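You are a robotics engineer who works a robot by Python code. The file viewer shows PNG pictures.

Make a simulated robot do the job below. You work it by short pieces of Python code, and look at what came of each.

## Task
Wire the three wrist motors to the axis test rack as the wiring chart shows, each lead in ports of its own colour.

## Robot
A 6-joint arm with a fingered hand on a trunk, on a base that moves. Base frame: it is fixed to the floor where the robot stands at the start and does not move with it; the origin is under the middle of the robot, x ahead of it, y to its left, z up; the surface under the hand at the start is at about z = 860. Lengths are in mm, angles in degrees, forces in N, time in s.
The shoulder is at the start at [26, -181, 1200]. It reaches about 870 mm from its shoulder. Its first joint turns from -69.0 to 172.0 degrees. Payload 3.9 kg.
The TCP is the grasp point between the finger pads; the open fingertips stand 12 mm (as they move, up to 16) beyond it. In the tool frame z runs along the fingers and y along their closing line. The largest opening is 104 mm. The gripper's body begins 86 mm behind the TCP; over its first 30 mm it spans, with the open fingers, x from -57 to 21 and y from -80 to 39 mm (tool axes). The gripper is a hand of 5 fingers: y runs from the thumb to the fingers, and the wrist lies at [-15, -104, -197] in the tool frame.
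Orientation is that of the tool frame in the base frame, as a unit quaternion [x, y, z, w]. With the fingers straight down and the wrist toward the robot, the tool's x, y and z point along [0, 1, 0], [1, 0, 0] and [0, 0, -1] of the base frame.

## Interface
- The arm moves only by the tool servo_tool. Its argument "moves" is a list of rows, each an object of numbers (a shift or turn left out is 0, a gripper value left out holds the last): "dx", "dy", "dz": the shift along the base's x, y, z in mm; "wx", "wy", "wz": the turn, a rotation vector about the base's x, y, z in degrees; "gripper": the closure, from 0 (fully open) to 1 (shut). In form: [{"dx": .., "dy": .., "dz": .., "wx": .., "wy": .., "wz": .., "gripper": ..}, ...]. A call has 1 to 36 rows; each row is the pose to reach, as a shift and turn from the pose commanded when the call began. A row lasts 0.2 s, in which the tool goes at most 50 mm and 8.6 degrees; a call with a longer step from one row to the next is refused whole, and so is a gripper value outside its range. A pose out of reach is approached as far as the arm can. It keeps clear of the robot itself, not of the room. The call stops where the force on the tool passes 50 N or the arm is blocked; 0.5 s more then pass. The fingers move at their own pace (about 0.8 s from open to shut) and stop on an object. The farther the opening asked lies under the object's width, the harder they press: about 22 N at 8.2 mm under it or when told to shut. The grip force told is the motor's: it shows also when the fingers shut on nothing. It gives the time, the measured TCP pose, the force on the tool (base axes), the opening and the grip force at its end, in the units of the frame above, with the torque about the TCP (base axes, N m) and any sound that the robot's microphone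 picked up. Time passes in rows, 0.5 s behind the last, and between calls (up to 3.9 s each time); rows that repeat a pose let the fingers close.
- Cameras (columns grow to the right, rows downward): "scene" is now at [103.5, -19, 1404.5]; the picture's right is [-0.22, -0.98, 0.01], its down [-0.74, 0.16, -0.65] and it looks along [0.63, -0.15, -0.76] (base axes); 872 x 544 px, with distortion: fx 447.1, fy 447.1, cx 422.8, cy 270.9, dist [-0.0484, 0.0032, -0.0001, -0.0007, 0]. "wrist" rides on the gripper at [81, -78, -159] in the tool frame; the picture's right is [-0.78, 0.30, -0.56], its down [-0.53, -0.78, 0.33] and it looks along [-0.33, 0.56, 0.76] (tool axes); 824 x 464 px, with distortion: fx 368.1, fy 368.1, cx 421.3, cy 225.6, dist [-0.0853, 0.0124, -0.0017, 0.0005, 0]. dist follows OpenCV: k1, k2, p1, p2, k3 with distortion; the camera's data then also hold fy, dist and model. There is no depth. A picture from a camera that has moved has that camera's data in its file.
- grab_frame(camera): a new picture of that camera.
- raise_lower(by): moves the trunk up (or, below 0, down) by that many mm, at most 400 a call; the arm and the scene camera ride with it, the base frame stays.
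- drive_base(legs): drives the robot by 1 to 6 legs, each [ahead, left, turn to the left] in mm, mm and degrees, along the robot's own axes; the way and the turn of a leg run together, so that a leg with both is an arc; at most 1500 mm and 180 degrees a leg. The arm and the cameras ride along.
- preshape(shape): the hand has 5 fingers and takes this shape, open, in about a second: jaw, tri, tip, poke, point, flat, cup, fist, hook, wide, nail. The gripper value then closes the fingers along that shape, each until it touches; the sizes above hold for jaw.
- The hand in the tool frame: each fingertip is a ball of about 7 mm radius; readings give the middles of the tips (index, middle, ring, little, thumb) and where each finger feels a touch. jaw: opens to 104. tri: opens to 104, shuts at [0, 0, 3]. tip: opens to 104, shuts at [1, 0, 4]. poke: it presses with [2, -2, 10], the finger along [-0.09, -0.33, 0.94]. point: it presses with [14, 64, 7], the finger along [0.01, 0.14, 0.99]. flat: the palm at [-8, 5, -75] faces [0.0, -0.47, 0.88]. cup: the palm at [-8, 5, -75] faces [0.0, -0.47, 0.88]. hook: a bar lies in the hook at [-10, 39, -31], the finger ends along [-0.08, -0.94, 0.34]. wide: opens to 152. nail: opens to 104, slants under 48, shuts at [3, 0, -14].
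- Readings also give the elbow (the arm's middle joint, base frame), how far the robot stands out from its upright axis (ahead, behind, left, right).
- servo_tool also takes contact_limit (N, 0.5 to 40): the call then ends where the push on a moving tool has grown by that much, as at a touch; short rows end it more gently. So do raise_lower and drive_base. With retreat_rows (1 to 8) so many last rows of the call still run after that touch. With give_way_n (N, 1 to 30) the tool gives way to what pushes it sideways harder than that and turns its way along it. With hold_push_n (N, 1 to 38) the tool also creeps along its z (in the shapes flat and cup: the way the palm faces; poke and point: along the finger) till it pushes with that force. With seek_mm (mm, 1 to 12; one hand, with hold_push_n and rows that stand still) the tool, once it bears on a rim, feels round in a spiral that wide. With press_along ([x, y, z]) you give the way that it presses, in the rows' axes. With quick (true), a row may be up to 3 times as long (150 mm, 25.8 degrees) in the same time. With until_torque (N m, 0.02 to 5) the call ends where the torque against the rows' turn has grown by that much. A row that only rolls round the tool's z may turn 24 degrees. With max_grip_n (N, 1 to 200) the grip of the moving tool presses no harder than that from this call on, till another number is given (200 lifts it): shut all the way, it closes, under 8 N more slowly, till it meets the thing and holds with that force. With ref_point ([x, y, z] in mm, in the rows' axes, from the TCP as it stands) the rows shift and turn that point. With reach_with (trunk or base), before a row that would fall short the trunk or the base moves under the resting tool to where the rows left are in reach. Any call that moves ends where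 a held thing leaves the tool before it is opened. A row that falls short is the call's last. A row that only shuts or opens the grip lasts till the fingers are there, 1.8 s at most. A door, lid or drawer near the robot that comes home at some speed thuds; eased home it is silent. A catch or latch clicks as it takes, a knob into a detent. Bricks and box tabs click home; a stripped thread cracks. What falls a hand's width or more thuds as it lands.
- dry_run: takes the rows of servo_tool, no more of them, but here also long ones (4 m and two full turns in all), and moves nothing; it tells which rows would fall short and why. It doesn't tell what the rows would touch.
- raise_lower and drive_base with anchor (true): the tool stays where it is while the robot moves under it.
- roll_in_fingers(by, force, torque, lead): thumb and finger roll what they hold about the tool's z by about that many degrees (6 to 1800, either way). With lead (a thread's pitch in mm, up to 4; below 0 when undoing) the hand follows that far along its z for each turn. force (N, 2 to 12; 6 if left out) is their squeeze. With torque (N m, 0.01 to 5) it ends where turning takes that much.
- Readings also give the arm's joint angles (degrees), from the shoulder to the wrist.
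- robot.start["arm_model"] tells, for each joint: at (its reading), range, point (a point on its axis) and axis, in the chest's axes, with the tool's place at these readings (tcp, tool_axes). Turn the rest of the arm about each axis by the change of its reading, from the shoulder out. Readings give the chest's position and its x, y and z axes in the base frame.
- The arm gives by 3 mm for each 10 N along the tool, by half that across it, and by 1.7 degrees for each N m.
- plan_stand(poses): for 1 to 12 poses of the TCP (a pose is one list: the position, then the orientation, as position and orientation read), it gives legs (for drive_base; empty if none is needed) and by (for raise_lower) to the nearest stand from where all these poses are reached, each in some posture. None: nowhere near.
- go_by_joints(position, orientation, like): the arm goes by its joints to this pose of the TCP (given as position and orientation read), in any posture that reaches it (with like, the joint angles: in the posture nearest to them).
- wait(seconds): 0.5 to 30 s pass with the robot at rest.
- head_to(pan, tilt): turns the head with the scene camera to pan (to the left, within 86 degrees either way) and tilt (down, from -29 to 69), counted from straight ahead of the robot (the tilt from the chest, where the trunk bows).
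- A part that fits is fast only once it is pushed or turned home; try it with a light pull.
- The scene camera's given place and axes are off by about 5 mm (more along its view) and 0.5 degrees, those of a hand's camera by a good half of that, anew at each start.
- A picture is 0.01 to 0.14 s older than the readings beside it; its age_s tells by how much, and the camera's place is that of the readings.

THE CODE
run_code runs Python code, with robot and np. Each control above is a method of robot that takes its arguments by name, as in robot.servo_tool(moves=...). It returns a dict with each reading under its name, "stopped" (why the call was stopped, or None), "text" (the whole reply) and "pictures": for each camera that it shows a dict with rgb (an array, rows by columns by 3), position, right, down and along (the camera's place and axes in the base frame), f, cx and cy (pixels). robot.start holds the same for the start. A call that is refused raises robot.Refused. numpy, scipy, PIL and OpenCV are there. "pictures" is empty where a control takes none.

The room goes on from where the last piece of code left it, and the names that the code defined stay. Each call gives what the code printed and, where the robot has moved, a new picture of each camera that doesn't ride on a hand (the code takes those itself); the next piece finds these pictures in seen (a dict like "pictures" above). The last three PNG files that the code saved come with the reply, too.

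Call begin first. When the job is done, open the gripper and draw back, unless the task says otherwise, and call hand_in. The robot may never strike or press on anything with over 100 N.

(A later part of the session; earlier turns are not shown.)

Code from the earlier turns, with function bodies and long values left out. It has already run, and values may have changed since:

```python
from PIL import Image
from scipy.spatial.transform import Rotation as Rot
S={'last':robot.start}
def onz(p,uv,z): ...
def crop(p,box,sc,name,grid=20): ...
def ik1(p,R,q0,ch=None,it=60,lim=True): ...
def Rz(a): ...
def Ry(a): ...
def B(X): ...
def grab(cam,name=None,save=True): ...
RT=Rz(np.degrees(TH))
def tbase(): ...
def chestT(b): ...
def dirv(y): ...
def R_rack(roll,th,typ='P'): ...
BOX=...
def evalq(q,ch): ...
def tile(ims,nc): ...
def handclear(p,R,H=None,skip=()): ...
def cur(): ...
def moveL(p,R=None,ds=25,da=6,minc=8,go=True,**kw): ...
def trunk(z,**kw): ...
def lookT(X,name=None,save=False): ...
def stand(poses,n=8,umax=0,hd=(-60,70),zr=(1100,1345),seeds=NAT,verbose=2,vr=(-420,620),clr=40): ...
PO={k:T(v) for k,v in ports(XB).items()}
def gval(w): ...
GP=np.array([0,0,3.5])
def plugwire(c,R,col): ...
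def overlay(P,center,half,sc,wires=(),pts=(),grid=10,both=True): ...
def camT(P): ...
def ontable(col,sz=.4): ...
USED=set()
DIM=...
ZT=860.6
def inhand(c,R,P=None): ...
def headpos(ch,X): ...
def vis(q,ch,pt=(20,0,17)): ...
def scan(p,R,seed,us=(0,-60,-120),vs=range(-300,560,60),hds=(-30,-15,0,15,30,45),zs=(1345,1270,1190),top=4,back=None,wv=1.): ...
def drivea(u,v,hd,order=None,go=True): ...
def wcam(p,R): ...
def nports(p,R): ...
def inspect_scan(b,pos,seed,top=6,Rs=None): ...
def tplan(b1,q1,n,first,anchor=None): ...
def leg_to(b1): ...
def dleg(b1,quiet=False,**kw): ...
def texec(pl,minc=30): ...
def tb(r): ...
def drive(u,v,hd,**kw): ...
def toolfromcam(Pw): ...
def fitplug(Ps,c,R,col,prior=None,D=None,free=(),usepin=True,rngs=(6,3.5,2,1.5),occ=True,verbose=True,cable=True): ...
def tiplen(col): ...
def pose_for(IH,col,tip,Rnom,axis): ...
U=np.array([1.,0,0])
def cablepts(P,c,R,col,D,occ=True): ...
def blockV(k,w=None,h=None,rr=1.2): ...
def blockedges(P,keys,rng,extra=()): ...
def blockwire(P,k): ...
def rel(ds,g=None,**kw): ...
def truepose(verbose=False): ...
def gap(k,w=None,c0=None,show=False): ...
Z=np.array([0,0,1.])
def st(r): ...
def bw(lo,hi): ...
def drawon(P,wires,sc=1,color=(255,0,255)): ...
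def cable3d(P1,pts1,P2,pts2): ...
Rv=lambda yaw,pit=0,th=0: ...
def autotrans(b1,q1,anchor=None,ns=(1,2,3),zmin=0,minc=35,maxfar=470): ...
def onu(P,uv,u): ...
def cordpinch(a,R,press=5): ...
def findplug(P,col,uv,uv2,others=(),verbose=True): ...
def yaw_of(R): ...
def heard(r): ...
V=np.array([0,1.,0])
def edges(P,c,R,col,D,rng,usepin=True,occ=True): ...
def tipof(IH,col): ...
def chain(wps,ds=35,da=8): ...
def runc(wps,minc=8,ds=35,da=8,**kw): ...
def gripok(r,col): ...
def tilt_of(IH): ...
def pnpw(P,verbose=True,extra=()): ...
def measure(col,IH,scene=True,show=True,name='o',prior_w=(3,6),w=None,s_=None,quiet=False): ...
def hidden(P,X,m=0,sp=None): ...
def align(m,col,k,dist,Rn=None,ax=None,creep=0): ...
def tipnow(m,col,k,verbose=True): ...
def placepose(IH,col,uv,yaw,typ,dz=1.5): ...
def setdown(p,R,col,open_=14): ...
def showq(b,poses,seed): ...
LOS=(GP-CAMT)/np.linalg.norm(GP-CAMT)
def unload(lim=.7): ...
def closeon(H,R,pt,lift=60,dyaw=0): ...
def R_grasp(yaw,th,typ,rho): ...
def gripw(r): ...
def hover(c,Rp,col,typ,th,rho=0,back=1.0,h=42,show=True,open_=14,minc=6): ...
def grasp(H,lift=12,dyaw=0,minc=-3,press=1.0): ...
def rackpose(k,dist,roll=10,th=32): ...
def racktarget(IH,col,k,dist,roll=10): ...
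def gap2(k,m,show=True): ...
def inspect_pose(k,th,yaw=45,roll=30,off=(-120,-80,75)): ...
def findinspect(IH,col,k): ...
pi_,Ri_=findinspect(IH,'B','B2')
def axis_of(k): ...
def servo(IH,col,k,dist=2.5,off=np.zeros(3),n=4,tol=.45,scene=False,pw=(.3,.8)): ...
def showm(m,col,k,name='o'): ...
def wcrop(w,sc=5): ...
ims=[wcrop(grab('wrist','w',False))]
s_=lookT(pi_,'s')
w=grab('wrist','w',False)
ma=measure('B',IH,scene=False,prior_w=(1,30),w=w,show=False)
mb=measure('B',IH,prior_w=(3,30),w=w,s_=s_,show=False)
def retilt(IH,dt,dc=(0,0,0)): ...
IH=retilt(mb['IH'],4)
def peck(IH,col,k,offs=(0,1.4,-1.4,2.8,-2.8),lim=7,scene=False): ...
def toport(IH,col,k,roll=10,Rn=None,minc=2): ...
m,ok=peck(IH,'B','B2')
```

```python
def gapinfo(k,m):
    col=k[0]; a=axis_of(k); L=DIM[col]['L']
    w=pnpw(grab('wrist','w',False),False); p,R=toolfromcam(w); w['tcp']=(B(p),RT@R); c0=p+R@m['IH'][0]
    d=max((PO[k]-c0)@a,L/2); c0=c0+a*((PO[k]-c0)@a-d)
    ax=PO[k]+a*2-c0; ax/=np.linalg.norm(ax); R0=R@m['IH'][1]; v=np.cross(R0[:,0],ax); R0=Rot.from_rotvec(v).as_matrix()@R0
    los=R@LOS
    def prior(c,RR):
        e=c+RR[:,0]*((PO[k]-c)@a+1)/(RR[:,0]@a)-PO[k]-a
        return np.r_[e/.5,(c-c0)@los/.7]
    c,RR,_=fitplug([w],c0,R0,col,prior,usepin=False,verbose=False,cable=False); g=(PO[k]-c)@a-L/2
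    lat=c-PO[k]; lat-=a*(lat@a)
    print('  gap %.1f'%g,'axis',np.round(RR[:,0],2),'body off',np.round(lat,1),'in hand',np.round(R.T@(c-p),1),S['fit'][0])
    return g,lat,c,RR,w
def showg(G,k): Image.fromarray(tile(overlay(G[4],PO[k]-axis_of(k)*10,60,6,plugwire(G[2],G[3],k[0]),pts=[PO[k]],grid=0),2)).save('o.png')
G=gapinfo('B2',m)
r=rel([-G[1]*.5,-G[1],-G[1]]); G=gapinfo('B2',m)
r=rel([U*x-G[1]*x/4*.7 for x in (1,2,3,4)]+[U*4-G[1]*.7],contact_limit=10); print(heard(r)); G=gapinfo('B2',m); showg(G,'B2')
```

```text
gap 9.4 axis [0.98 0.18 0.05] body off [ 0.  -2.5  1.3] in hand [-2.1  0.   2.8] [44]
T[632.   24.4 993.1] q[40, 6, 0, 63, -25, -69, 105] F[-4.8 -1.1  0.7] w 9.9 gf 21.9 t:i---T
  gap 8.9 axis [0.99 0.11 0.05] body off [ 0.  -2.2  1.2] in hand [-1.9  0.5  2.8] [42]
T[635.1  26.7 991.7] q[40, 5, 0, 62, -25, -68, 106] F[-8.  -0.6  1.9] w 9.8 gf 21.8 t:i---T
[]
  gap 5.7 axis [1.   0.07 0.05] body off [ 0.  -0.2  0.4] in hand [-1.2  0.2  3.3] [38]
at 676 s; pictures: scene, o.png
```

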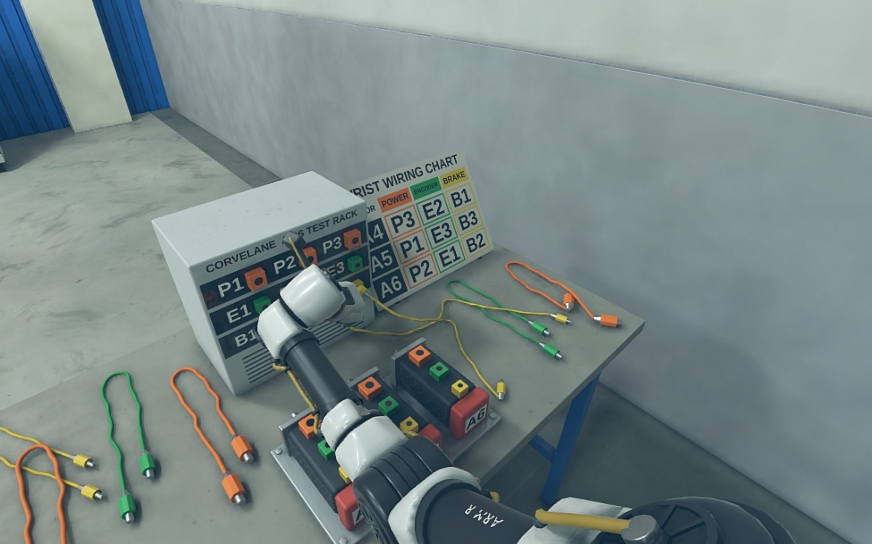

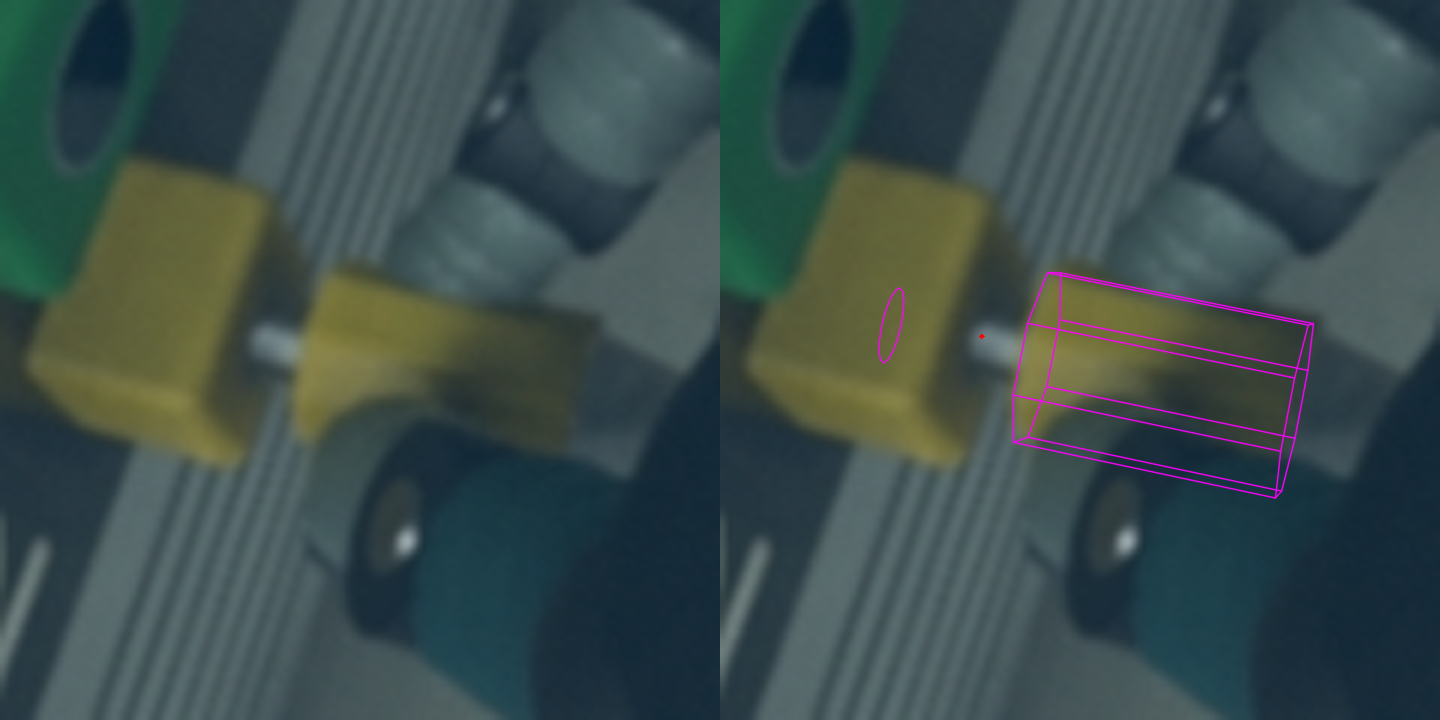

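```python
def pushhome(k,f=13,rad=1.2,bias=np.zeros(3),n=8):
    a=axis_of(k); e1=cur()[1][:,1]*-1; e1=e1-a*(e1@a); e1/=np.linalg.norm(e1); e2=np.cross(a,e1)
    ds=[bias*min(1,(i+1)/3)+rad*(e1*np.cos(t)+e2*np.sin(t))*min(1,(i+1)/2) for i,t in enumerate(np.linspace(0,2*np.pi,n+1))]+[bias]
    r=rel(ds,hold_push_n=f,press_along=list(RT@a)); print('  ',heard(r)); return r
r=pushhome('B2',13,1.2,V*1.0); G=gapinfo('B2',m); showg(G,'B2')
```

```text
T[637.5  29.4 993. ] q[41, 5, 0, 60, -26, -68, 106] F[-12.5  -3.7   1.8] w 9.8 gf 21.8 t:i---T
   []
  gap 4.0 axis [1.   0.07 0.06] body off [0.  0.  0.1] in hand [-1.6  0.8  3.3] [35]
at 678 s; pictures: scene, o.png
```

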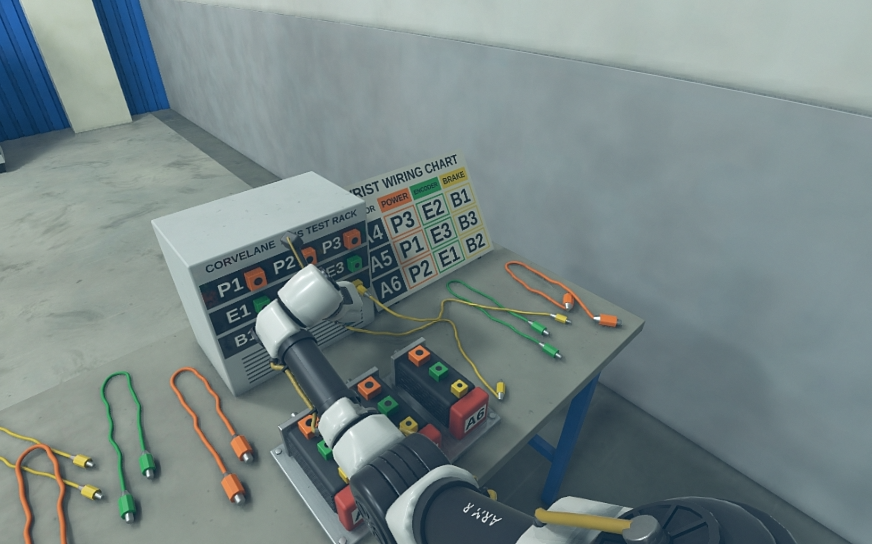

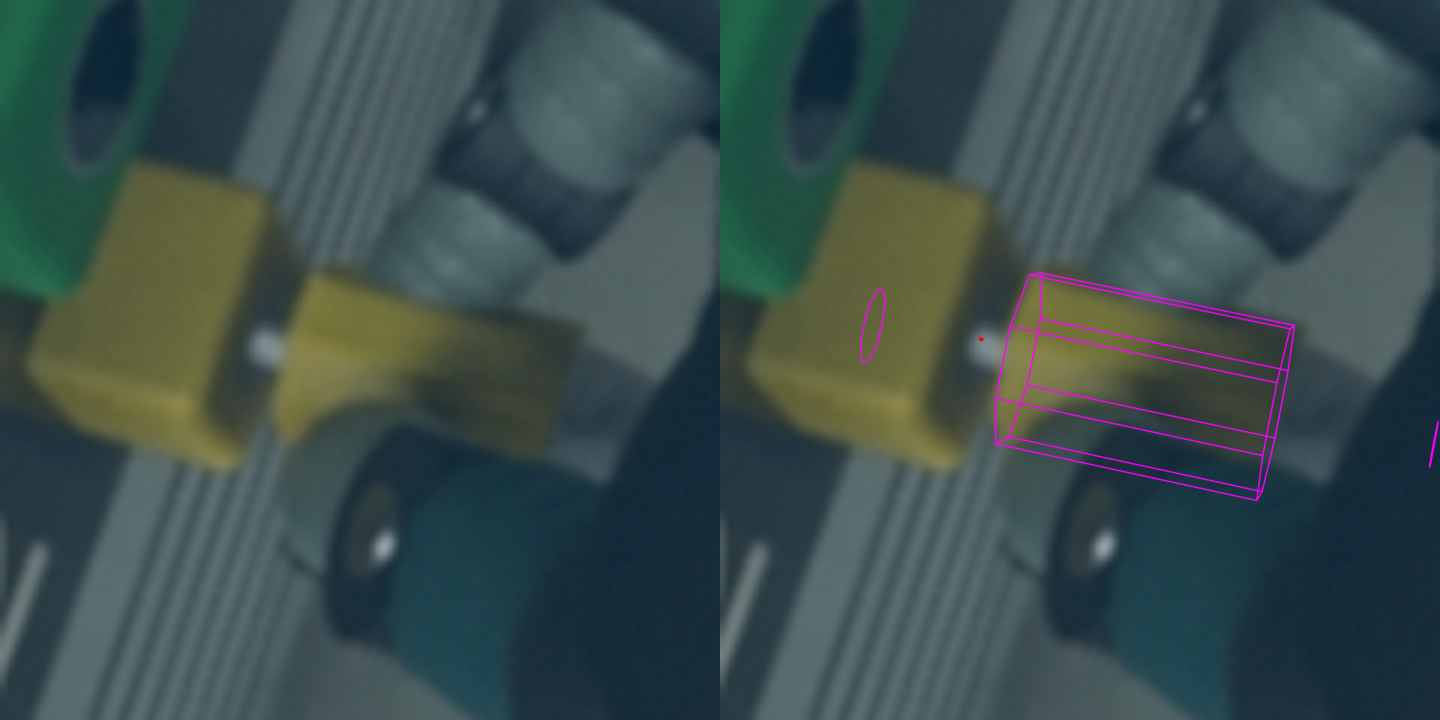

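```python
r=pushhome('B2',16,2.0,V*0); print(r['text'].split('\n')[8:11]); G=gapinfo('B2',m); showg(G,'B2')
```

```text
T[641.   29.3 993.5] q[42, 5, 0, 58, -26, -67, 106] F[-15.2  -0.4   2.9] w 9.8 gf 21.6 t:i---T
  heard: snap
   ['heard: snap']
['fingertips: [[0.7, 9.3, 3.2], [-8.0, -1.6, -59.0], [-25.5, -4.9, -66.1], [-37.0, -4.7, -70.8], [0.9, -11.0, 2.0]]', 'touch: [[0.2, 7.8, 3.0], -, -, -, [0.1, -7.2, 2.0]]', 'joint angles: [42.1, 5.1, 0.0, 57.9, -25.9, -67.0, 106.3]']
  gap 0.1 axis [ 1.   -0.01  0.08] body off [0.  0.5 0. ] in hand [-2.5  0.5  3.5] [32]
at 680 s; pictures: scene, o.png
```

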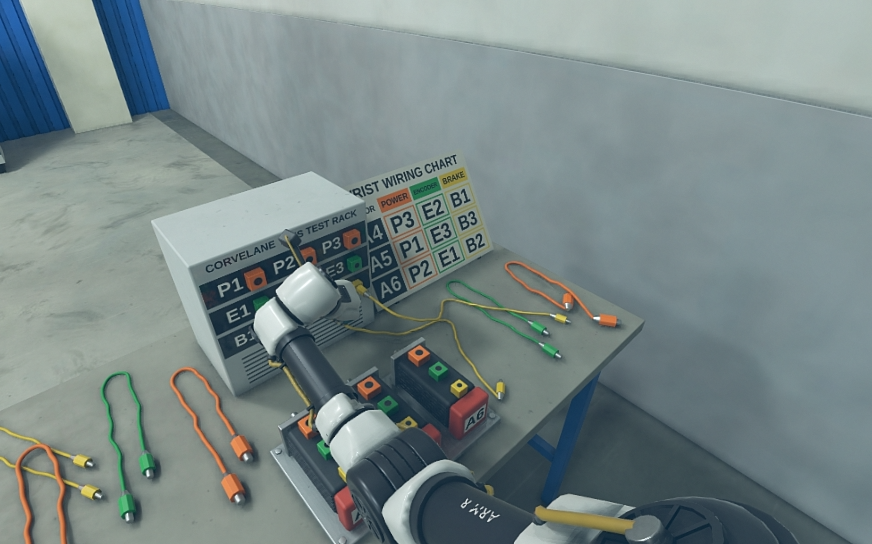

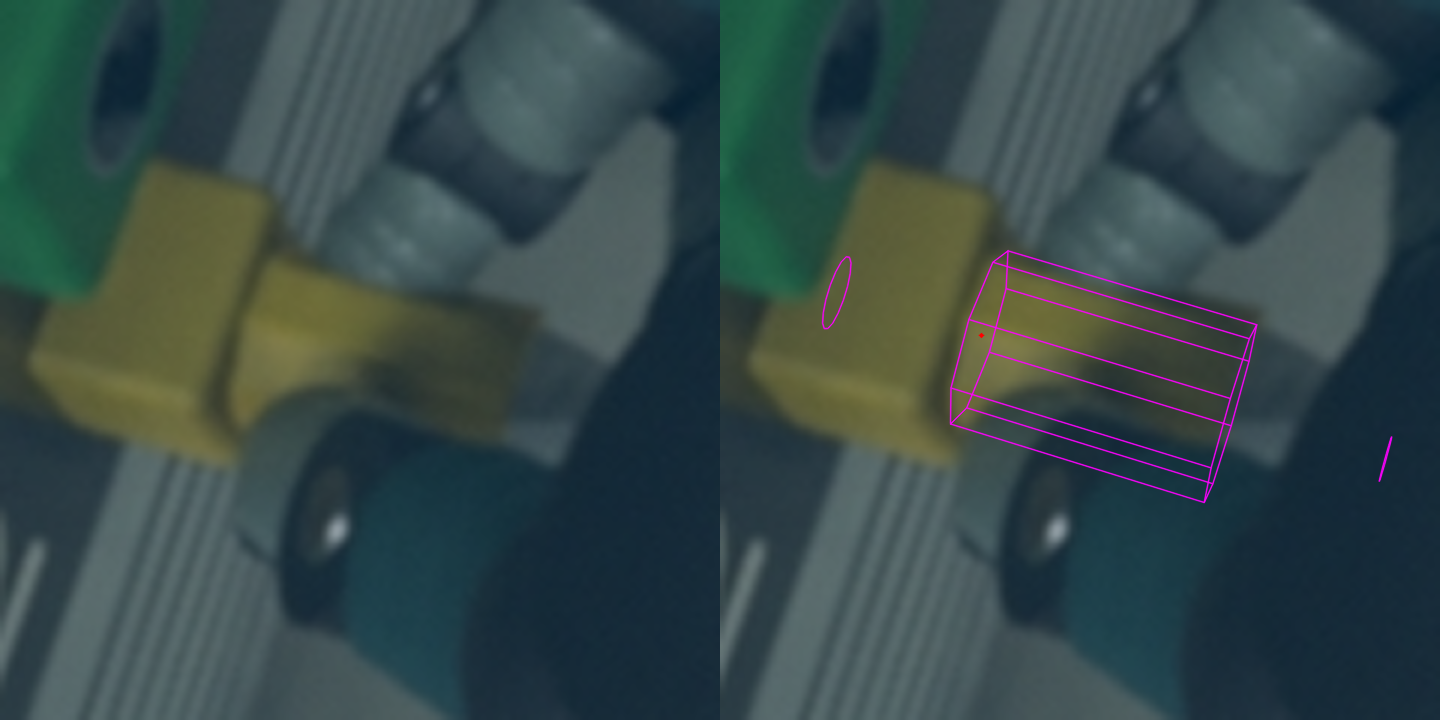

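```python
def release(k,w=14,out=50):
    col=k[0]; a=axis_of(k)
    r=rel([Z*0]*3); F=RT.T@np.array(r['mean force']); rel([F*.25]*2)
    r=rel([Z*0]*2,g=gval(DIM[col]['W']+w))
    d=-cur()[1][:,2]
    r=rel([d*5-a*1,d*15-a*4,d*30-a*12,d*out-a*30],contact_limit=6); print('  ',heard(r))
    USED.add(k); L=DIM[col]['L']+DIM[col]['lc']+8; h=DIM[col]['W']/2+1; p=PO[k]
    BOX[k+'plug']=([p[0]-L,p[1]-h,p[2]-h],[p[0],p[1]+h,p[2]+h]) if len(k)==2 else ([p[0]-h,p[1]-h,p[2]],[p[0]+h,p[1]+h,p[2]+L])
release('B2')
moveL(np.array([480,150,1130.]),Rz(30)@R_rack(10,25))
s=lookT(np.array([480,-150,900]),'s',True); w=grab('wrist','w')
```

```text
T[641.   29.3 993.5] q[42, 5, 0, 58, -26, -67, 106] F[-16.3  -0.8   2.7] w 9.8 gf 21.7 t:i---T mF[-15.2  -0.9   3. ]
T[640.5  29.3 993.6] q[42, 5, 0, 59, -26, -67, 106] F[-10.9  -1.5   1.4] w 9.8 gf 21.7 t:i---T
T[639.3  28.1 992.8] q[41, 5, 0, 60, -25, -68, 106] F[-0.3  0.5 -0.1] w 27.9 gf 0.3 mF[-0.4  0.3 -0. ]
T[ 584.5   23.5 1031.1] q[33, 7, 0, 82, -21, -81, 100] F[-0.5 -0.4 -1. ] w 27.9 gf 0.1
   []
check ok True {'m': 2.32, 'cl': 89.59, 'sc': 145.79, 'sv': 0.35} hand (44.8, 'B2plug', 0) jump 5 qend [  35.   -5.    0.  112.  -20. -113.   58.]
T[ 479.4  150.4 1128.7] q[35, -4, 0, 113, -19, -113, 58] F[ 0.5 -0.3 -0.7] w 27.9 gf 0.0
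at 692 s; pictures: scene, s.png, w.png
```

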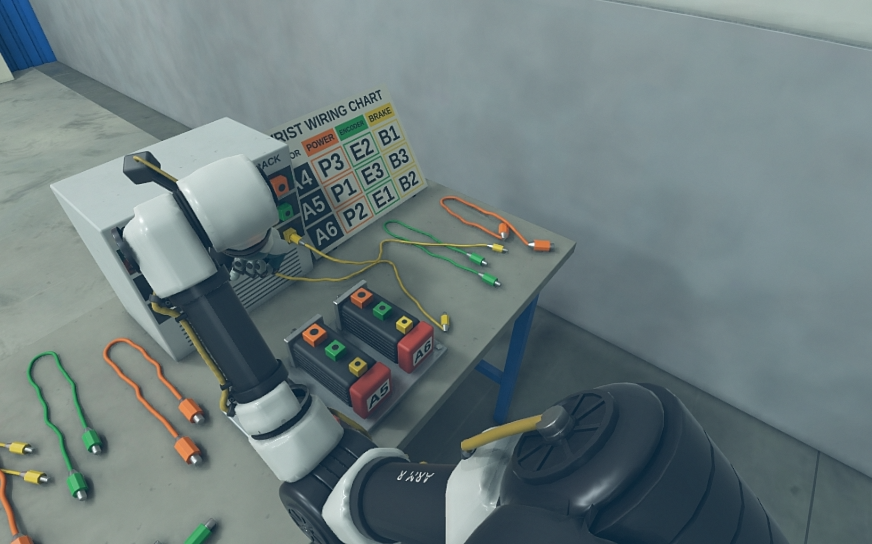

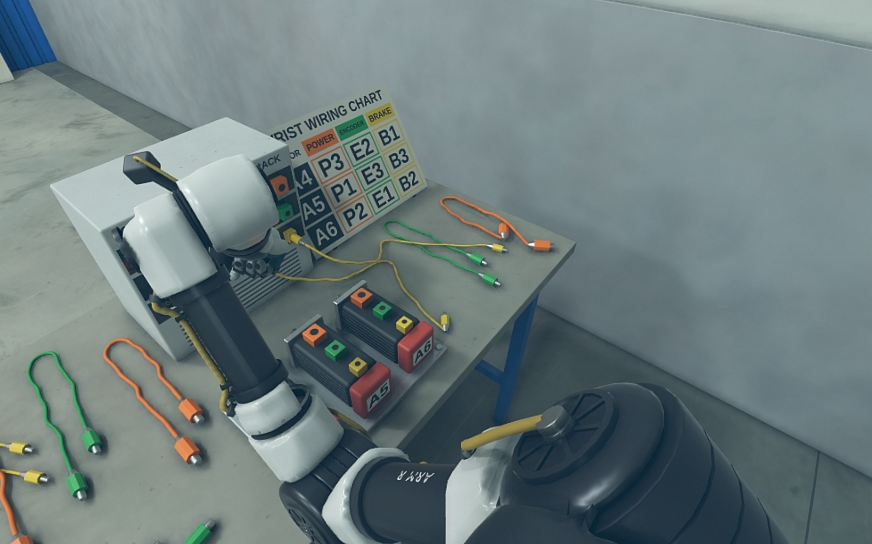

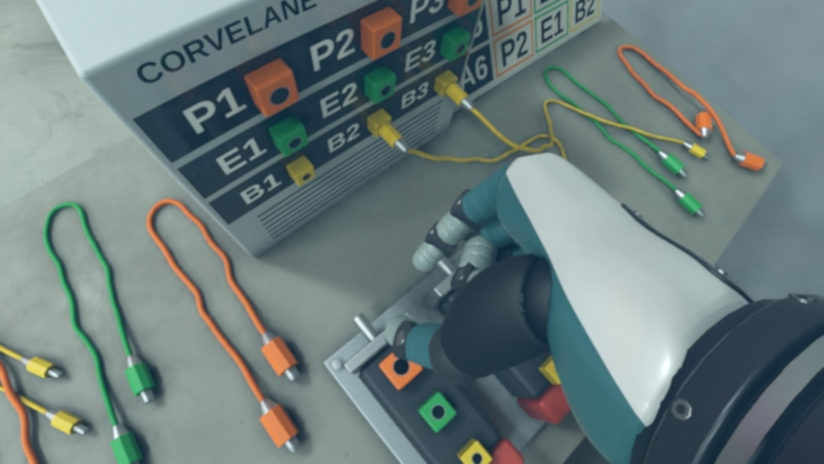

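```python
s2=lookT(np.array([560,460,870]),'s2',True)
cand={'y1a':(636,483,208,'B'),'g2a':(572,442,175,'E'),'g2b':(628,396,174,'E'),'o1a':(469,572,181,'P'),'o1b':(530,531,180,'P'),'o2a':(488,302,179,'P')}
for k_,(u,v,y,col) in cand.items():
    c=np.array([u,v,ZT+DIM[col]['W']/2+4]); R=R_grasp(y,32,'P',0); print(k_,handclear(c,R,skip=('table',)))
    stand([(c,R),(c+Z*50,R)],n=6,verbose=1,hd=(-60,85),seeds=[[-5,44,0,97,91,-83,-38],[32,22,0,56,66,-93,-45],[40,30,0,90,40,-70,0]])
```

```text
y1a (167.9, 'rack', 41)
  cost 38.2 base [  -0.  317.   85. 1237.]
       [  20.   68.    0.   30.  104. -106.  -73.] {'m': 8.72, 'cl': 75.84, 'sc': 395.67, 'sv': 0.04, 'det': -0.15}
       [  56.   66.    0.    7.   68. -115.  -83.] {'m': 0.0, 'cl': 122.13, 'sc': 393.57, 'sv': 0.06, 'det': 0.24}
g2a (111.6, 'rack', 40)
  cost 0.3 base [  -0.  301.   57. 1276.]
       [ 19.  47.   0.  73.  91. -83. -30.] {'m': 31.56, 'cl': 39.95, 'sc': 294.89, 'sv': 0.24, 'det': -0.92}
       [ 18.  53.   0.  80.  95. -84. -24.] {'m': 31.43, 'cl': 43.61, 'sc': 306.8, 'sv': 0.24, 'det': -0.84}
g2b (63.1, 'rack', 40)
  cost 30.3 base [  -0.  311.   64. 1272.]
       [ 11.  62.   0.  59. 109. -81. -43.] {'m': 33.87, 'cl': -0.02, 'sc': 357.23, 'sv': 0.15, 'det': -0.61}
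       [  5.  70.   0.  66. 118. -78. -39.] {'m': 36.9, 'cl': -0.01, 'sc': 370.67, 'sv': 0.14, 'det': -0.52}
o1a (271.2, 'rack', 40)
  cost 0.2 base [ -20.  501.   49. 1290.]
       [  6.  47.   0.  92.  93. -83. -30.] {'m': 31.66, 'cl': 70.48, 'sc': 264.29, 'sv': 0.28, 'det': -0.88}
       [  5.  54.   0.  98.  99. -82. -24.] {'m': 33.49, 'cl': 85.79, 'sc': 282.17, 'sv': 0.25, 'det': -0.72}
o1b (212.8, 'rack', 40)
  cost 0.2 base [  -3.  435.   54. 1305.]
       [ 11.  47.   0.  79.  93. -84. -35.] {'m': 31.34, 'cl': 76.58, 'sc': 282.75, 'sv': 0.26, 'det': -0.93}
       [  9.  54.   0.  86.  99. -82. -29.] {'m': 32.51, 'cl': 92.79, 'sc': 298.21, 'sv': 0.25, 'det': -0.81}
o2a (41.6, 'plate', 9)
  cost 15.9 base [  -1.  276.   45. 1291.]
       [  5.  48.   0.  93.  94. -84. -31.] {'m': 31.25, 'cl': 9.95, 'sc': 266.29, 'sv': 0.28, 'det': -0.86}
       [  4.  56.   0.  99. 101. -82. -26.] {'m': 33.45, 'cl': 9.9, 'sc': 284.75, 'sv': 0.24, 'det': -0.7}
at 693 s; pictures: scene, s2.png
```

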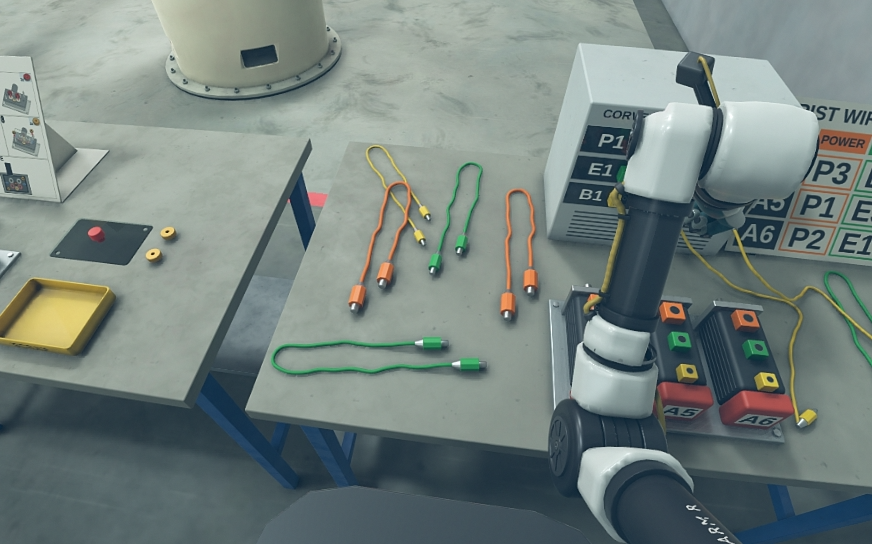

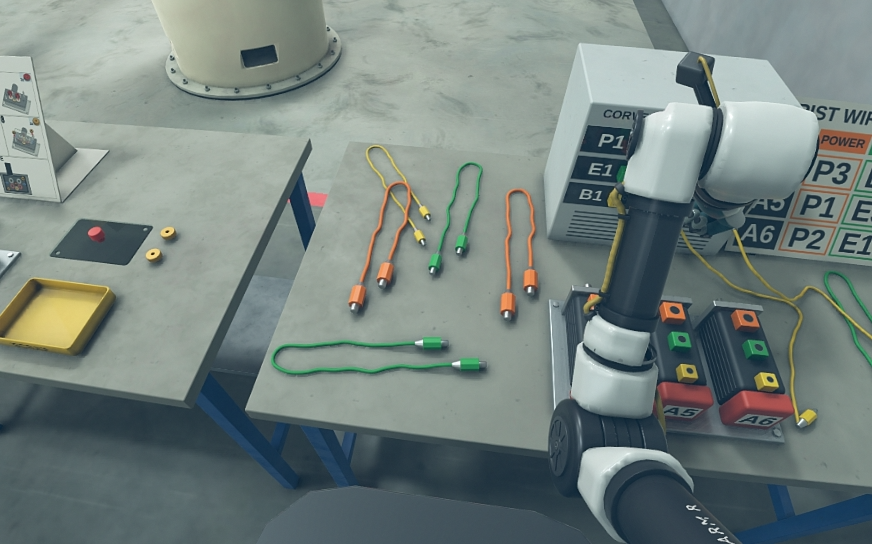

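```python
Pt=camT(s2); print(np.round([onz(Pt,uv,ZT) for uv in [(193,402),(310,140),(250,412),(350,143)]]), np.round(onz(Pt,(292,485),0)),np.round(onz(Pt,(345,480),0)))
SEEDS=[[-5,44,0,97,91,-83,-38],[32,22,0,56,66,-93,-45],[40,30,0,90,40,-70,0],[36,10,0,76,-18,-83,98]]
for (u,v,y) in [(315,315,180),(375,275,180),(375,275,200),(320,300,160),(600,490,160)]:
    c=np.array([u,v,ZT+15]); R=R_grasp(y,32,'P',0); print((u,v,y),handclear(c,R,skip=('table',)))
    stand([(c,R),(c+Z*50,R)],n=4,verbose=1,hd=(-60,85),seeds=SEEDS)
```

```text
[[243. 787. 861.]
 [929. 799. 861.]
 [241. 691. 861.]
 [930. 696. 861.]] [304. 849.   0.] [343. 684.   0.]
(315, 315, 180) (28.5, 'A4body', 40)
  cost 3.1 base [ -89.  358.   38. 1338.]
       [ -7.  44.   0. 100.  90. -83. -37.] {'m': 31.6, 'cl': 20.39, 'sc': 233.87, 'sv': 0.3, 'det': -0.84}
       [ -9.  53.   0. 108.  98. -79. -31.] {'m': 35.77, 'cl': 58.07, 'sc': 254.81, 'sv': 0.25, 'det': -0.64}
(375, 275, 180) (3.8, 'A4ports', 40)
  cost 3.7 base [ -48.  424.   34. 1345.]
       [ -7.  52.   0.  89.  99. -87. -51.] {'m': 28.43, 'cl': -4.08, 'sc': 281.37, 'sv': 0.26, 'det': -0.84}
       [-11.  62.   0.  96. 109. -82. -47.] {'m': 33.45, 'cl': 35.56, 'sc': 304.59, 'sv': 0.21, 'det': -0.64}
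(375, 275, 200) (20.8, 'A4fl', 40)
  cost 1.3 base [ -26. -205.   84. 1288.]
       [ 36.  32.   0.  57.  72. -85. -31.] {'m': 29.57, 'cl': 10.32, 'sc': 270.93, 'sv': 0.2, 'det': -0.98}
       [ 35.  35.   0.  67.  74. -89. -23.] {'m': 26.27, 'cl': 48.44, 'sc': 275.65, 'sv': 0.24, 'det': -1.06}
(320, 300, 160) (2.9, 'A4ports', 40)
  cost 4.6 base [ -66.  422.   21. 1314.]
       [ -4.  41.   0. 106.  87. -83. -28.] {'m': 31.89, 'cl': -3.88, 'sc': 217.75, 'sv': 0.31, 'det': -0.8}
       [ -5.  50.   0. 112.  94. -80. -22.] {'m': 31.97, 'cl': 35.55, 'sc': 237.34, 'sv': 0.25, 'det': -0.62}
(600, 490, 160) (140.0, 'rack', 40)
  cost 0.2 base [  -1.  336.   49. 1290.]
       [ 29.  34.   0.  66.  74. -81. -25.] {'m': 34.19, 'cl': 40.05, 'sc': 263.52, 'sv': 0.24, 'det': -1.04}
       [ 29.  37.   0.  74.  77. -84. -17.] {'m': 31.38, 'cl': 43.72, 'sc': 270.52, 'sv': 0.27, 'det': -1.05}
at 693 s; pictures: none, as the robot has not moved
```

```python
BOX['table2']=([243,787,820],[930,1800,861]); BOX['table2stuff']=([330,880,860],[930,1800,1100])
c,Rp=findplug(s2,'B',(419,236),(423,244)); y1a=(c,Rp)
Ra=R_grasp(yaw_of(Rp),0,'N',0); Rb=R_grasp(160,0,'N',0)
k=stand([(c+Z*45,Ra),(c+Z*4,Ra),(np.array([600,488,872.]),Rb)],n=6,verbose=2,seeds=SEEDS,vr=(-420,560))
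Image.fromarray(tile(overlay(s2,c,40,6,plugwire(c,Rp,'B'),grid=0),2)).save('o.png')
```

```text
fit B [632.2 480.5 868.1] axis [-0.86 -0.52 -0.01] yaw 211.1 n [36] mad 0.15 sd [0.51 0.23 0.4  0.86 1.45]
  cost 6.4 base [ -42.  560.   40. 1345.]
       [ 26.  20.   0.  67. -20. -94.  89.] {'m': 20.92, 'cl': 143.01, 'sc': 195.06, 'sv': 0.35, 'det': -1.38}
       [ 26.  18.   0.  59. -21. -87.  92.] {'m': 27.66, 'cl': 102.08, 'sc': 188.75, 'sv': 0.32, 'det': -1.37}
       [  45.   16.    0.   30.  -14. -103.  136.] {'m': 11.79, 'cl': 102.12, 'sc': 236.97, 'sv': 0.13, 'det': -0.76}
at 693 s; pictures: o.png
```

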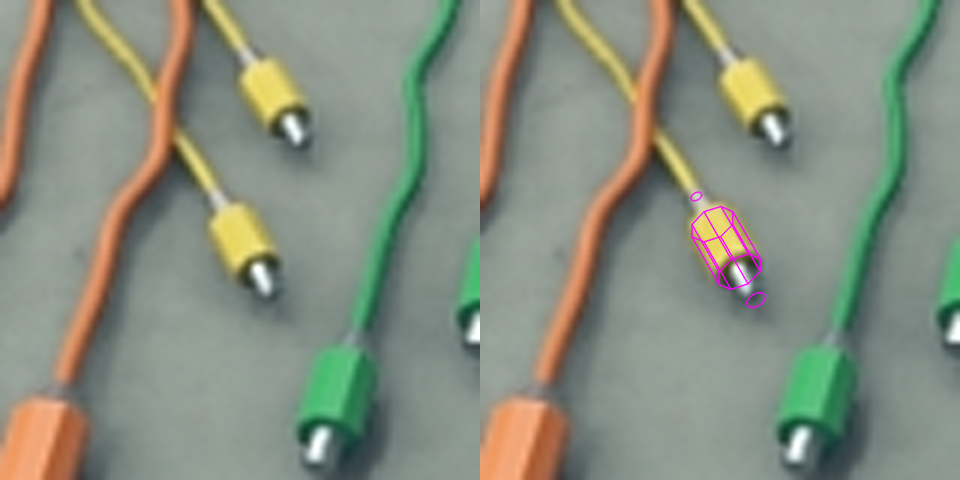

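```python
print(np.abs(R_grasp(211,-25,'N',0)-R_grasp(31,25,'P',0)).max())
Ra=R_grasp(yaw_of(Rp),-25,'N',0); Rb=R_grasp(158,-25,'N',0)
k=stand([(c+Z*45,Ra),(c+Z*4,Ra),(np.array([600,488,872.]),Rb)],n=6,verbose=2,seeds=SEEDS,vr=(-420,620))
bS=k[0][1][:4]; qS=np.insert(k[0][1][4:10],2,0)
pl=autotrans(bS,qS)
```

```text
0.0
  cost 1.5 base [ -67.  620.   29. 1321.]
       [ 21.  17.   0.  77. -20. -73.  96.] {'m': 40.45, 'cl': 106.43, 'sc': 166.48, 'sv': 0.42, 'det': -1.28}
       [ 20.  16.   0.  70. -22. -66.  99.] {'m': 39.17, 'cl': 83.14, 'sc': 159.47, 'sv': 0.39, 'det': -1.27}
       [ 41.   7.   0.  39. -36. -93. 147.] {'m': 21.9, 'cl': 82.22, 'sc': 199.29, 'sv': 0.22, 'det': -1.23}
  plan: n 1 base {'m': 2.2, 'cl': 112.05, 'sc': 143.91, 'sv': 0.34} det -0.84 hand 49 box [496. 253. 919.] [ 633.  663. 1130.] far 0
at 693 s; pictures: none, as the robot has not moved
```

```python
qS=showq(np.r_[bS[:3],tbase()[3]],[(c+Z*80,Ra)],qS)
pl=autotrans(bS,qS); texec(pl)
H=hover(c,Rp,'B','N',-25,back=0)
```

```text
True [ 22.  18.   0.  81. -18. -77.  93.] {'m': 37.64, 'cl': 117.8, 'sc': 172.51, 'sv': 0.43, 'det': -1.27}
  plan: n 1 base {'m': 2.2, 'cl': 117.8, 'sc': 143.91, 'sv': 0.34} det -0.84 hand 78 box [496. 253. 948.] [ 632.  663. 1130.] far 0
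T[629.1 474.4 948.8] q[21, 18, 0, 82, -18, -78, 93] F[ 0.2 -0.5  0.1] w 27.9 gf 0.0
check ok True {'m': 37.14, 'cl': 106.96, 'sc': 152.59, 'sv': 0.42} hand (42.6, 'table', 0) jump 3 qend [ 21.  14.   0.  77. -23. -73.  96.]
T[622.5 493.6 913.4] q[20, 14, 0, 78, -23, -73, 96] F[-0.3 -0.6 -0.1] w 27.9 gf 0.1 mF[ 0.1 -0.  -0.2]
  fit B [633.2 481.2 872. ] axis [-0.86 -0.51 -0.  ] yaw 210.6 n [111] mad 0.16 sd [0.13 0.21 0.56 0.58 0.35]
  cam-cmd [-0.6 -2.5  0.2] shift [1.  0.7 3.9]
at 701 s; pictures: scene, o.png
```

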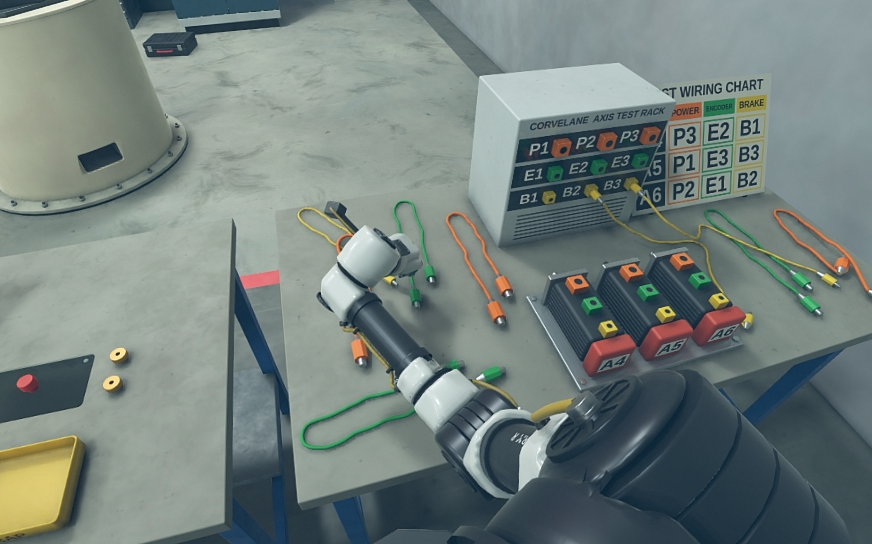

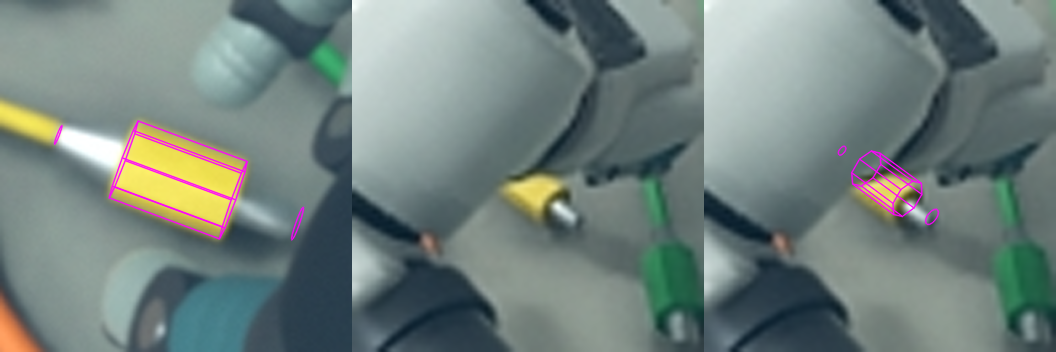

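```python
def hover(c,Rp,col,typ,th,rho=0,back=1.0,h=42,show=True,open_=14,minc=6,move=True,usescene=False):
    c=np.r_[c[:2],ZT+DIM[col]['W']/2]
    R=R_grasp(yaw_of(Rp),th,typ,rho); gp=c-Rp[:,0]*back; d=-R@LOS; d=d/d[2]*h if d[2]>.7 else Z*h
    if move: moveL(gp+d-R@GP,R,g=gval(DIM[col]['W']+open_),settle=2,minc=minc)
    w=camT(grab('wrist','w',False)); s_=lookT(c,'s')
    c2,R2,_=fitplug([w],c,Rp,col,lambda cc,RR:np.r_[ontable(col,.03)(cc,RR),(cc-c)[:2]/4,(RR[:,0]-Rp[:,0])[:2]*57/6],cable=False)
    p,Rt=toolfromcam(w); off=p-cur()[0]; print('  cam-cmd',np.round(off,1),'shift',np.round(c2-c,1))
    if show: Image.fromarray(tile(overlay(w,c2,55,3.2,plugwire(c2,R2,col),grid=0)[1:]+overlay(s_,c2,33,5.33,plugwire(c2,R2,col),grid=0),3)).save('o.png')
    return dict(c=c2,R=R2,off=off,col=col,typ=typ,th=th,back=back,rho=rho)
H=hover(c,Rp,'B','N',-25,back=0,move=False)
IH=grasp(H,lift=10); print(H['ok'])
def turnto(H,uv,yaw,lift=10,vias=(),minc=-2):
    # carry the held plug level above the table to uv, yaw (unwrapped, degrees)
    p0,R0=cur(); y0=yaw_of(H['R']); c0=H['c'][:2]; W=[]; zg=p0[2]-lift
    for u_,y_,h_ in list(vias)+[(uv,yaw,lift)]:
        dy=(y_-y0+180)%360-180; R=Rz(dy)@R0; d=Rz(dy)@np.r_[p0[:2]-c0,0]
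        W.append((np.r_[np.array(u_,float)+d[:2],zg+h_],R))
    runc(W,minc=minc,ds=25,da=7)
    return W[-1]
def putdown(col,lift=10,open_=12,up=50):
    r=rel([-Z*z for z in np.linspace(2,lift-.8,6)],contact_limit=2.)
    rel([Z*0]*3,g=gval(DIM[col]['W']+open_)); rel([Z*5,Z*15,Z*30,Z*up])
if gripw(S['last']) and gripw(S['last'])>13:
    turnto(H,(600,488),156); putdown('B')
w=grab('wrist','w')
```

```text
fit B [634.  479.8 868.1] axis [-0.86 -0.51  0.  ] yaw 210.5 n [109] mad 0.35 sd [0.1  0.07 0.03 0.67 0.4 ]
  cam-cmd [-0.7 -2.5  0.4] shift [ 1.8 -0.7  0. ]
check ok True {'m': 37.9, 'cl': 90.61, 'sc': 157.28, 'sv': 0.38} hand (8.9, 'table', 0) jump 3 qend [ 22.  15.   0.  68. -23. -66.  99.]
T[632.3 480.2 879. ] q[21, 16, 0, 69, -23, -66, 99] F[-0.   0.3 -0.2] w 27.9 gf 0.1
T[633.9 480.2 873.1] q[21, 15, 0, 68, -23, -65, 100] F[ 1.1  0.2 -0.3] w 30.4 gf 0.0
  STOPPED: stopped in row 6: the force on the tool changed by as much as was asked; the commanded pos
T[633.9 480.5 872.6] q[21, 15, 0, 68, -23, -65, 100] F[ 0.3 -0.3  0.6] w 29.3 gf 0.1 t:----T mF[-0.1  0.4  0.2]
T[634.  480.6 872.5] q[21, 15, 0, 68, -24, -65, 100] F[-0.3 -0.3 -0.3] w 8.8 gf 10.2 t:i---T mF[0.1 0.1 0.3]
T[633.7 479.8 883.9] q[21, 16, 0, 70, -23, -67, 99] F[ 0.2  0.1 -1. ] w 8.8 gf 10.0 t:i---T mF[-0.3  0.3 -0.2]
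  IH [-0.5 -0.3  4.6] touch widths [14.7, 15.100000000000001] [[0.0, 7.9, 4.5], None, None, None, [-0.1, -7.2, 2.5]]
False
check ok True {'m': 21.67, 'cl': 90.33, 'sc': 157.7, 'sv': 0.19} hand (11.8, 'table', 0) jump 7 qend [ 44.   6.   0.  34. -37. -93. 150.]
T[600.2 489.4 882.8] q[42, 6, 0, 37, -37, -94, 149] F[ 0.   0.4 -0.1] w 8.8 gf 10.2 t:i---T
T[600.8 488.  873.1] q[43, 6, 0, 34, -37, -92, 150] F[ 0.3  0.3 -0.4] w 8.8 gf 9.4 t:i---T
T[600.8 488.  873.1] q[43, 6, 0, 34, -37, -92, 150] F[ 0.8  0.1 -0.2] w 24.2 gf 0.0 mF[-0.  -0.1  0.2]
T[600.9 488.3 924. ] q[41, 7, 0, 46, -37, -101, 143] F[-0.6 -0.3  0.5] w 24.2 gf 0.0
at 716 s; pictures: scene, o.png, w.png
```

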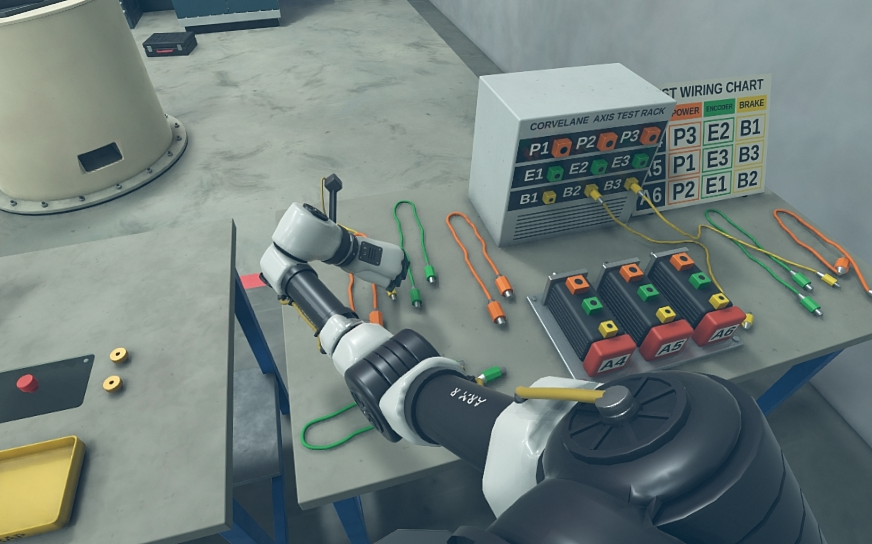

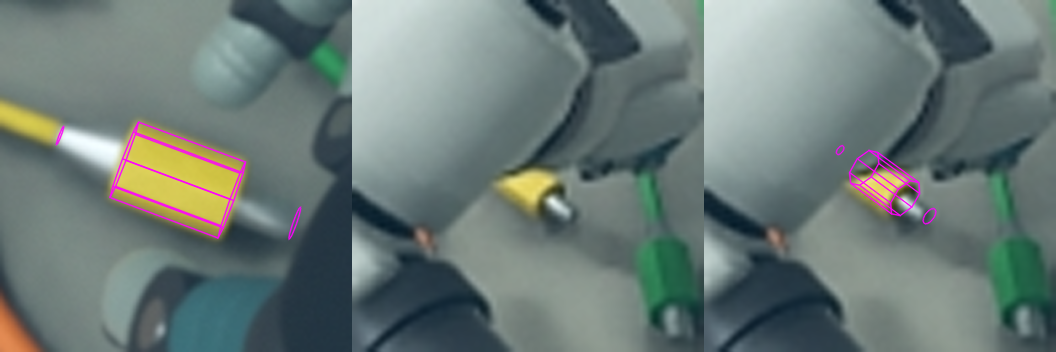

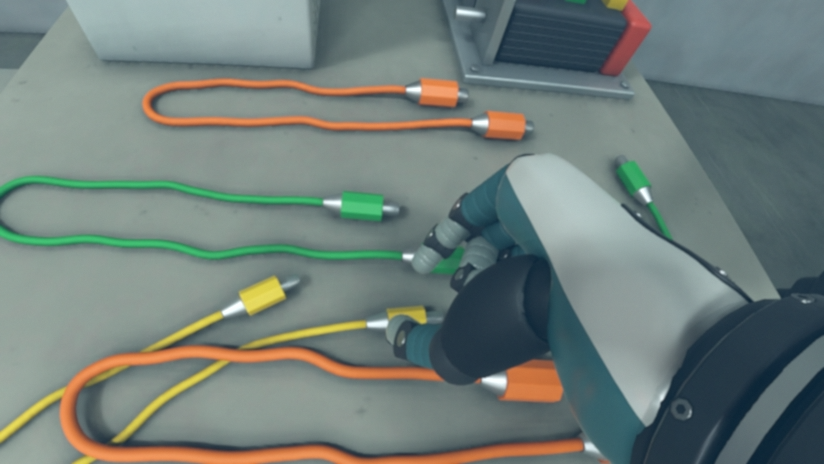

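```python
c,Rp=findplug(w,'B',(406,316),(440,317)); y1a=(c,Rp)
for dy in (0,-10):
    R=R_grasp(yaw_of(Rp)+dy,32,'P',0)
    k=stand([(c+Z*5,R),(c+Z*45-dirv(yaw_of(Rp))*-10,R)],n=4,verbose=1,hd=(-60,85),seeds=SEEDS,umax=10)
```

```text
fit B [598.4 486.1 869.1] axis [-1.   -0.04  0.01] yaw 182.5 n [52] mad 0.14 sd [0.29 0.44 1.28 0.78 0.47]
  cost 1.0 base [  10.  295.   65. 1242.]
       [ 21.  54.   0.  68.  97. -87. -33.] {'m': 28.35, 'cl': 40.0, 'sc': 326.61, 'sv': 0.2, 'det': -0.8}
       [ 17.  60.   0.  77. 103. -84. -27.] {'m': 30.86, 'cl': 59.21, 'sc': 333.65, 'sv': 0.2, 'det': -0.73}
  cost 0.3 base [  10.  353.   56. 1266.]
       [ 21.  48.   0.  71.  90. -84. -30.] {'m': 30.99, 'cl': 39.05, 'sc': 300.91, 'sv': 0.23, 'det': -0.9}
       [ 17.  53.   0.  80.  95. -82. -23.] {'m': 32.72, 'cl': 52.41, 'sc': 307.9, 'sv': 0.24, 'det': -0.83}
at 716 s; pictures: none, as the robot has not moved
```

```python
p0,R0=cur(); moveL(p0+np.array([-60,-20,110]),Rz(35)@R0)
trunk(1265,anchor=True)
R=R_grasp(yaw_of(Rp)-3,32,'P',0); bS=[5,305,62,tbase()[3]]
qS=showq(bS,[(c+Z*5,R),(c+Z*85+U*-20,R)],[21,54,0,68,97,-87,-33])
pl=autotrans(bS,qS,zmin=940)
```

```text
check ok True {'m': 8.24, 'cl': 112.48, 'sc': 138.23, 'sv': 0.33} hand (71.0, 'table', 0) jump 12 qend [  20.   13.    0.  101.  -31. -107.  100.]
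T[ 540.8  468.6 1034.1] q[20, 13, 0, 102, -31, -107, 99] F[-0.2  0.8  0.4] w 24.2 gf 0.0
T[ 541.2  467.  1034.6] q[28, 15, 0, 106, -32, -115, 93] F[0.2 0.5 0.4] w 24.2 gf 0.0
  chest [ -67.64  617.39   28.74 1267.1 ]
   True [ 25.  48.   0.  63.  90. -88. -36.] {'m': 27.42, 'cl': 52.78, 'sc': 313.35, 'sv': 0.2, 'det': -0.84}
   True [ 18.  59.   0.  81. 101. -84. -22.] {'m': 31.02, 'cl': 66.6, 'sc': 325.38, 'sv': 0.22, 'det': -0.74}
  plan: n 1 arm {'m': 1.75, 'cl': 49.79, 'sc': 172.18, 'sv': 0.22} det -0.74 hand 30 box [511. 454. 909.] [ 581.  486. 1015.] far 0
at 720 s; pictures: scene
```

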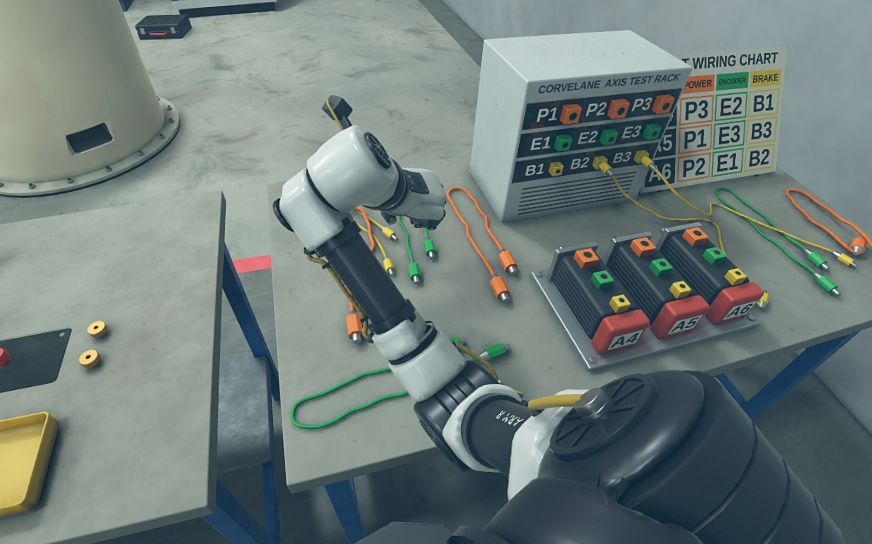

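```python
def goto(b1,p,R,seed,zmin=950,anchor=None,ups=(0,30,60,90,120),back=np.zeros(3),maxfar=470,go=True,minc=30):
    import io,contextlib
    b1=np.r_[b1[:3],tbase()[3]]; ch=chestT(b1); best=None
    for up in ups:
        q,ok=ik1(p+Z*up+back*up/100,R,np.array(seed,float),ch)
        if not ok or evalq(q,ch)['sv']<.1: continue
        with contextlib.redirect_stdout(io.StringIO()): pl=autotrans(b1,q,anchor=anchor,zmin=zmin,maxfar=maxfar)
        good=pl['PP'][:,2].min()>=zmin and pl['hc']>minc and pl['w']['cl']>15 and pl['det']<-.15 and pl['da']<=maxfar+10
        best=pl
        if good: break
    print('  goto up',up,best['txt'],good)
    if not go: return best
    assert good,'no good transit'
    best['w']['m']=max(best['w']['m'],3) if best['w']['m']>-1 else best['w']['m']
    texec(best,minc)
goto(bS,c+Z*85-U*20,R,qS,zmin=945)
H=hover(c,Rp,'B','P',32,back=1.5)
```

```text
goto up 90 n 1 arm {'m': 1.48, 'cl': 56.49, 'sc': 173.56, 'sv': 0.18} det -0.60 hand 82 box [511. 454. 959.] [ 581.  486. 1044.] far 0 True
T[ 511.4  454.3 1047.1] q[22, 67, 0, 88, 108, -86, -13] F[-0.9 -0.3  1.2] w 24.2 gf 0.0
check ok True {'m': 22.82, 'cl': 52.68, 'sc': 326.38, 'sv': 0.19} hand (42.6, 'table', 0) jump 5 qend [ 26.  52.   0.  66.  94. -92. -34.]
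T[603.7 469.3 912.8] q[25, 53, 0, 67, 94, -92, -33] F[ 0.3  0.3 -0.4] w 28.8 gf 0.0 mF[-0.   0.3 -0.3]
  fit B [599.3 484.5 868.1] axis [-1.   -0.05  0.01] yaw 182.7 n [132] mad 0.47 sd [0.11 0.06 0.03 0.8  0.49]
  cam-cmd [-2.1  0.4 -1. ] shift [ 0.9 -1.6  0. ]
at 732 s; pictures: scene, o.png
```

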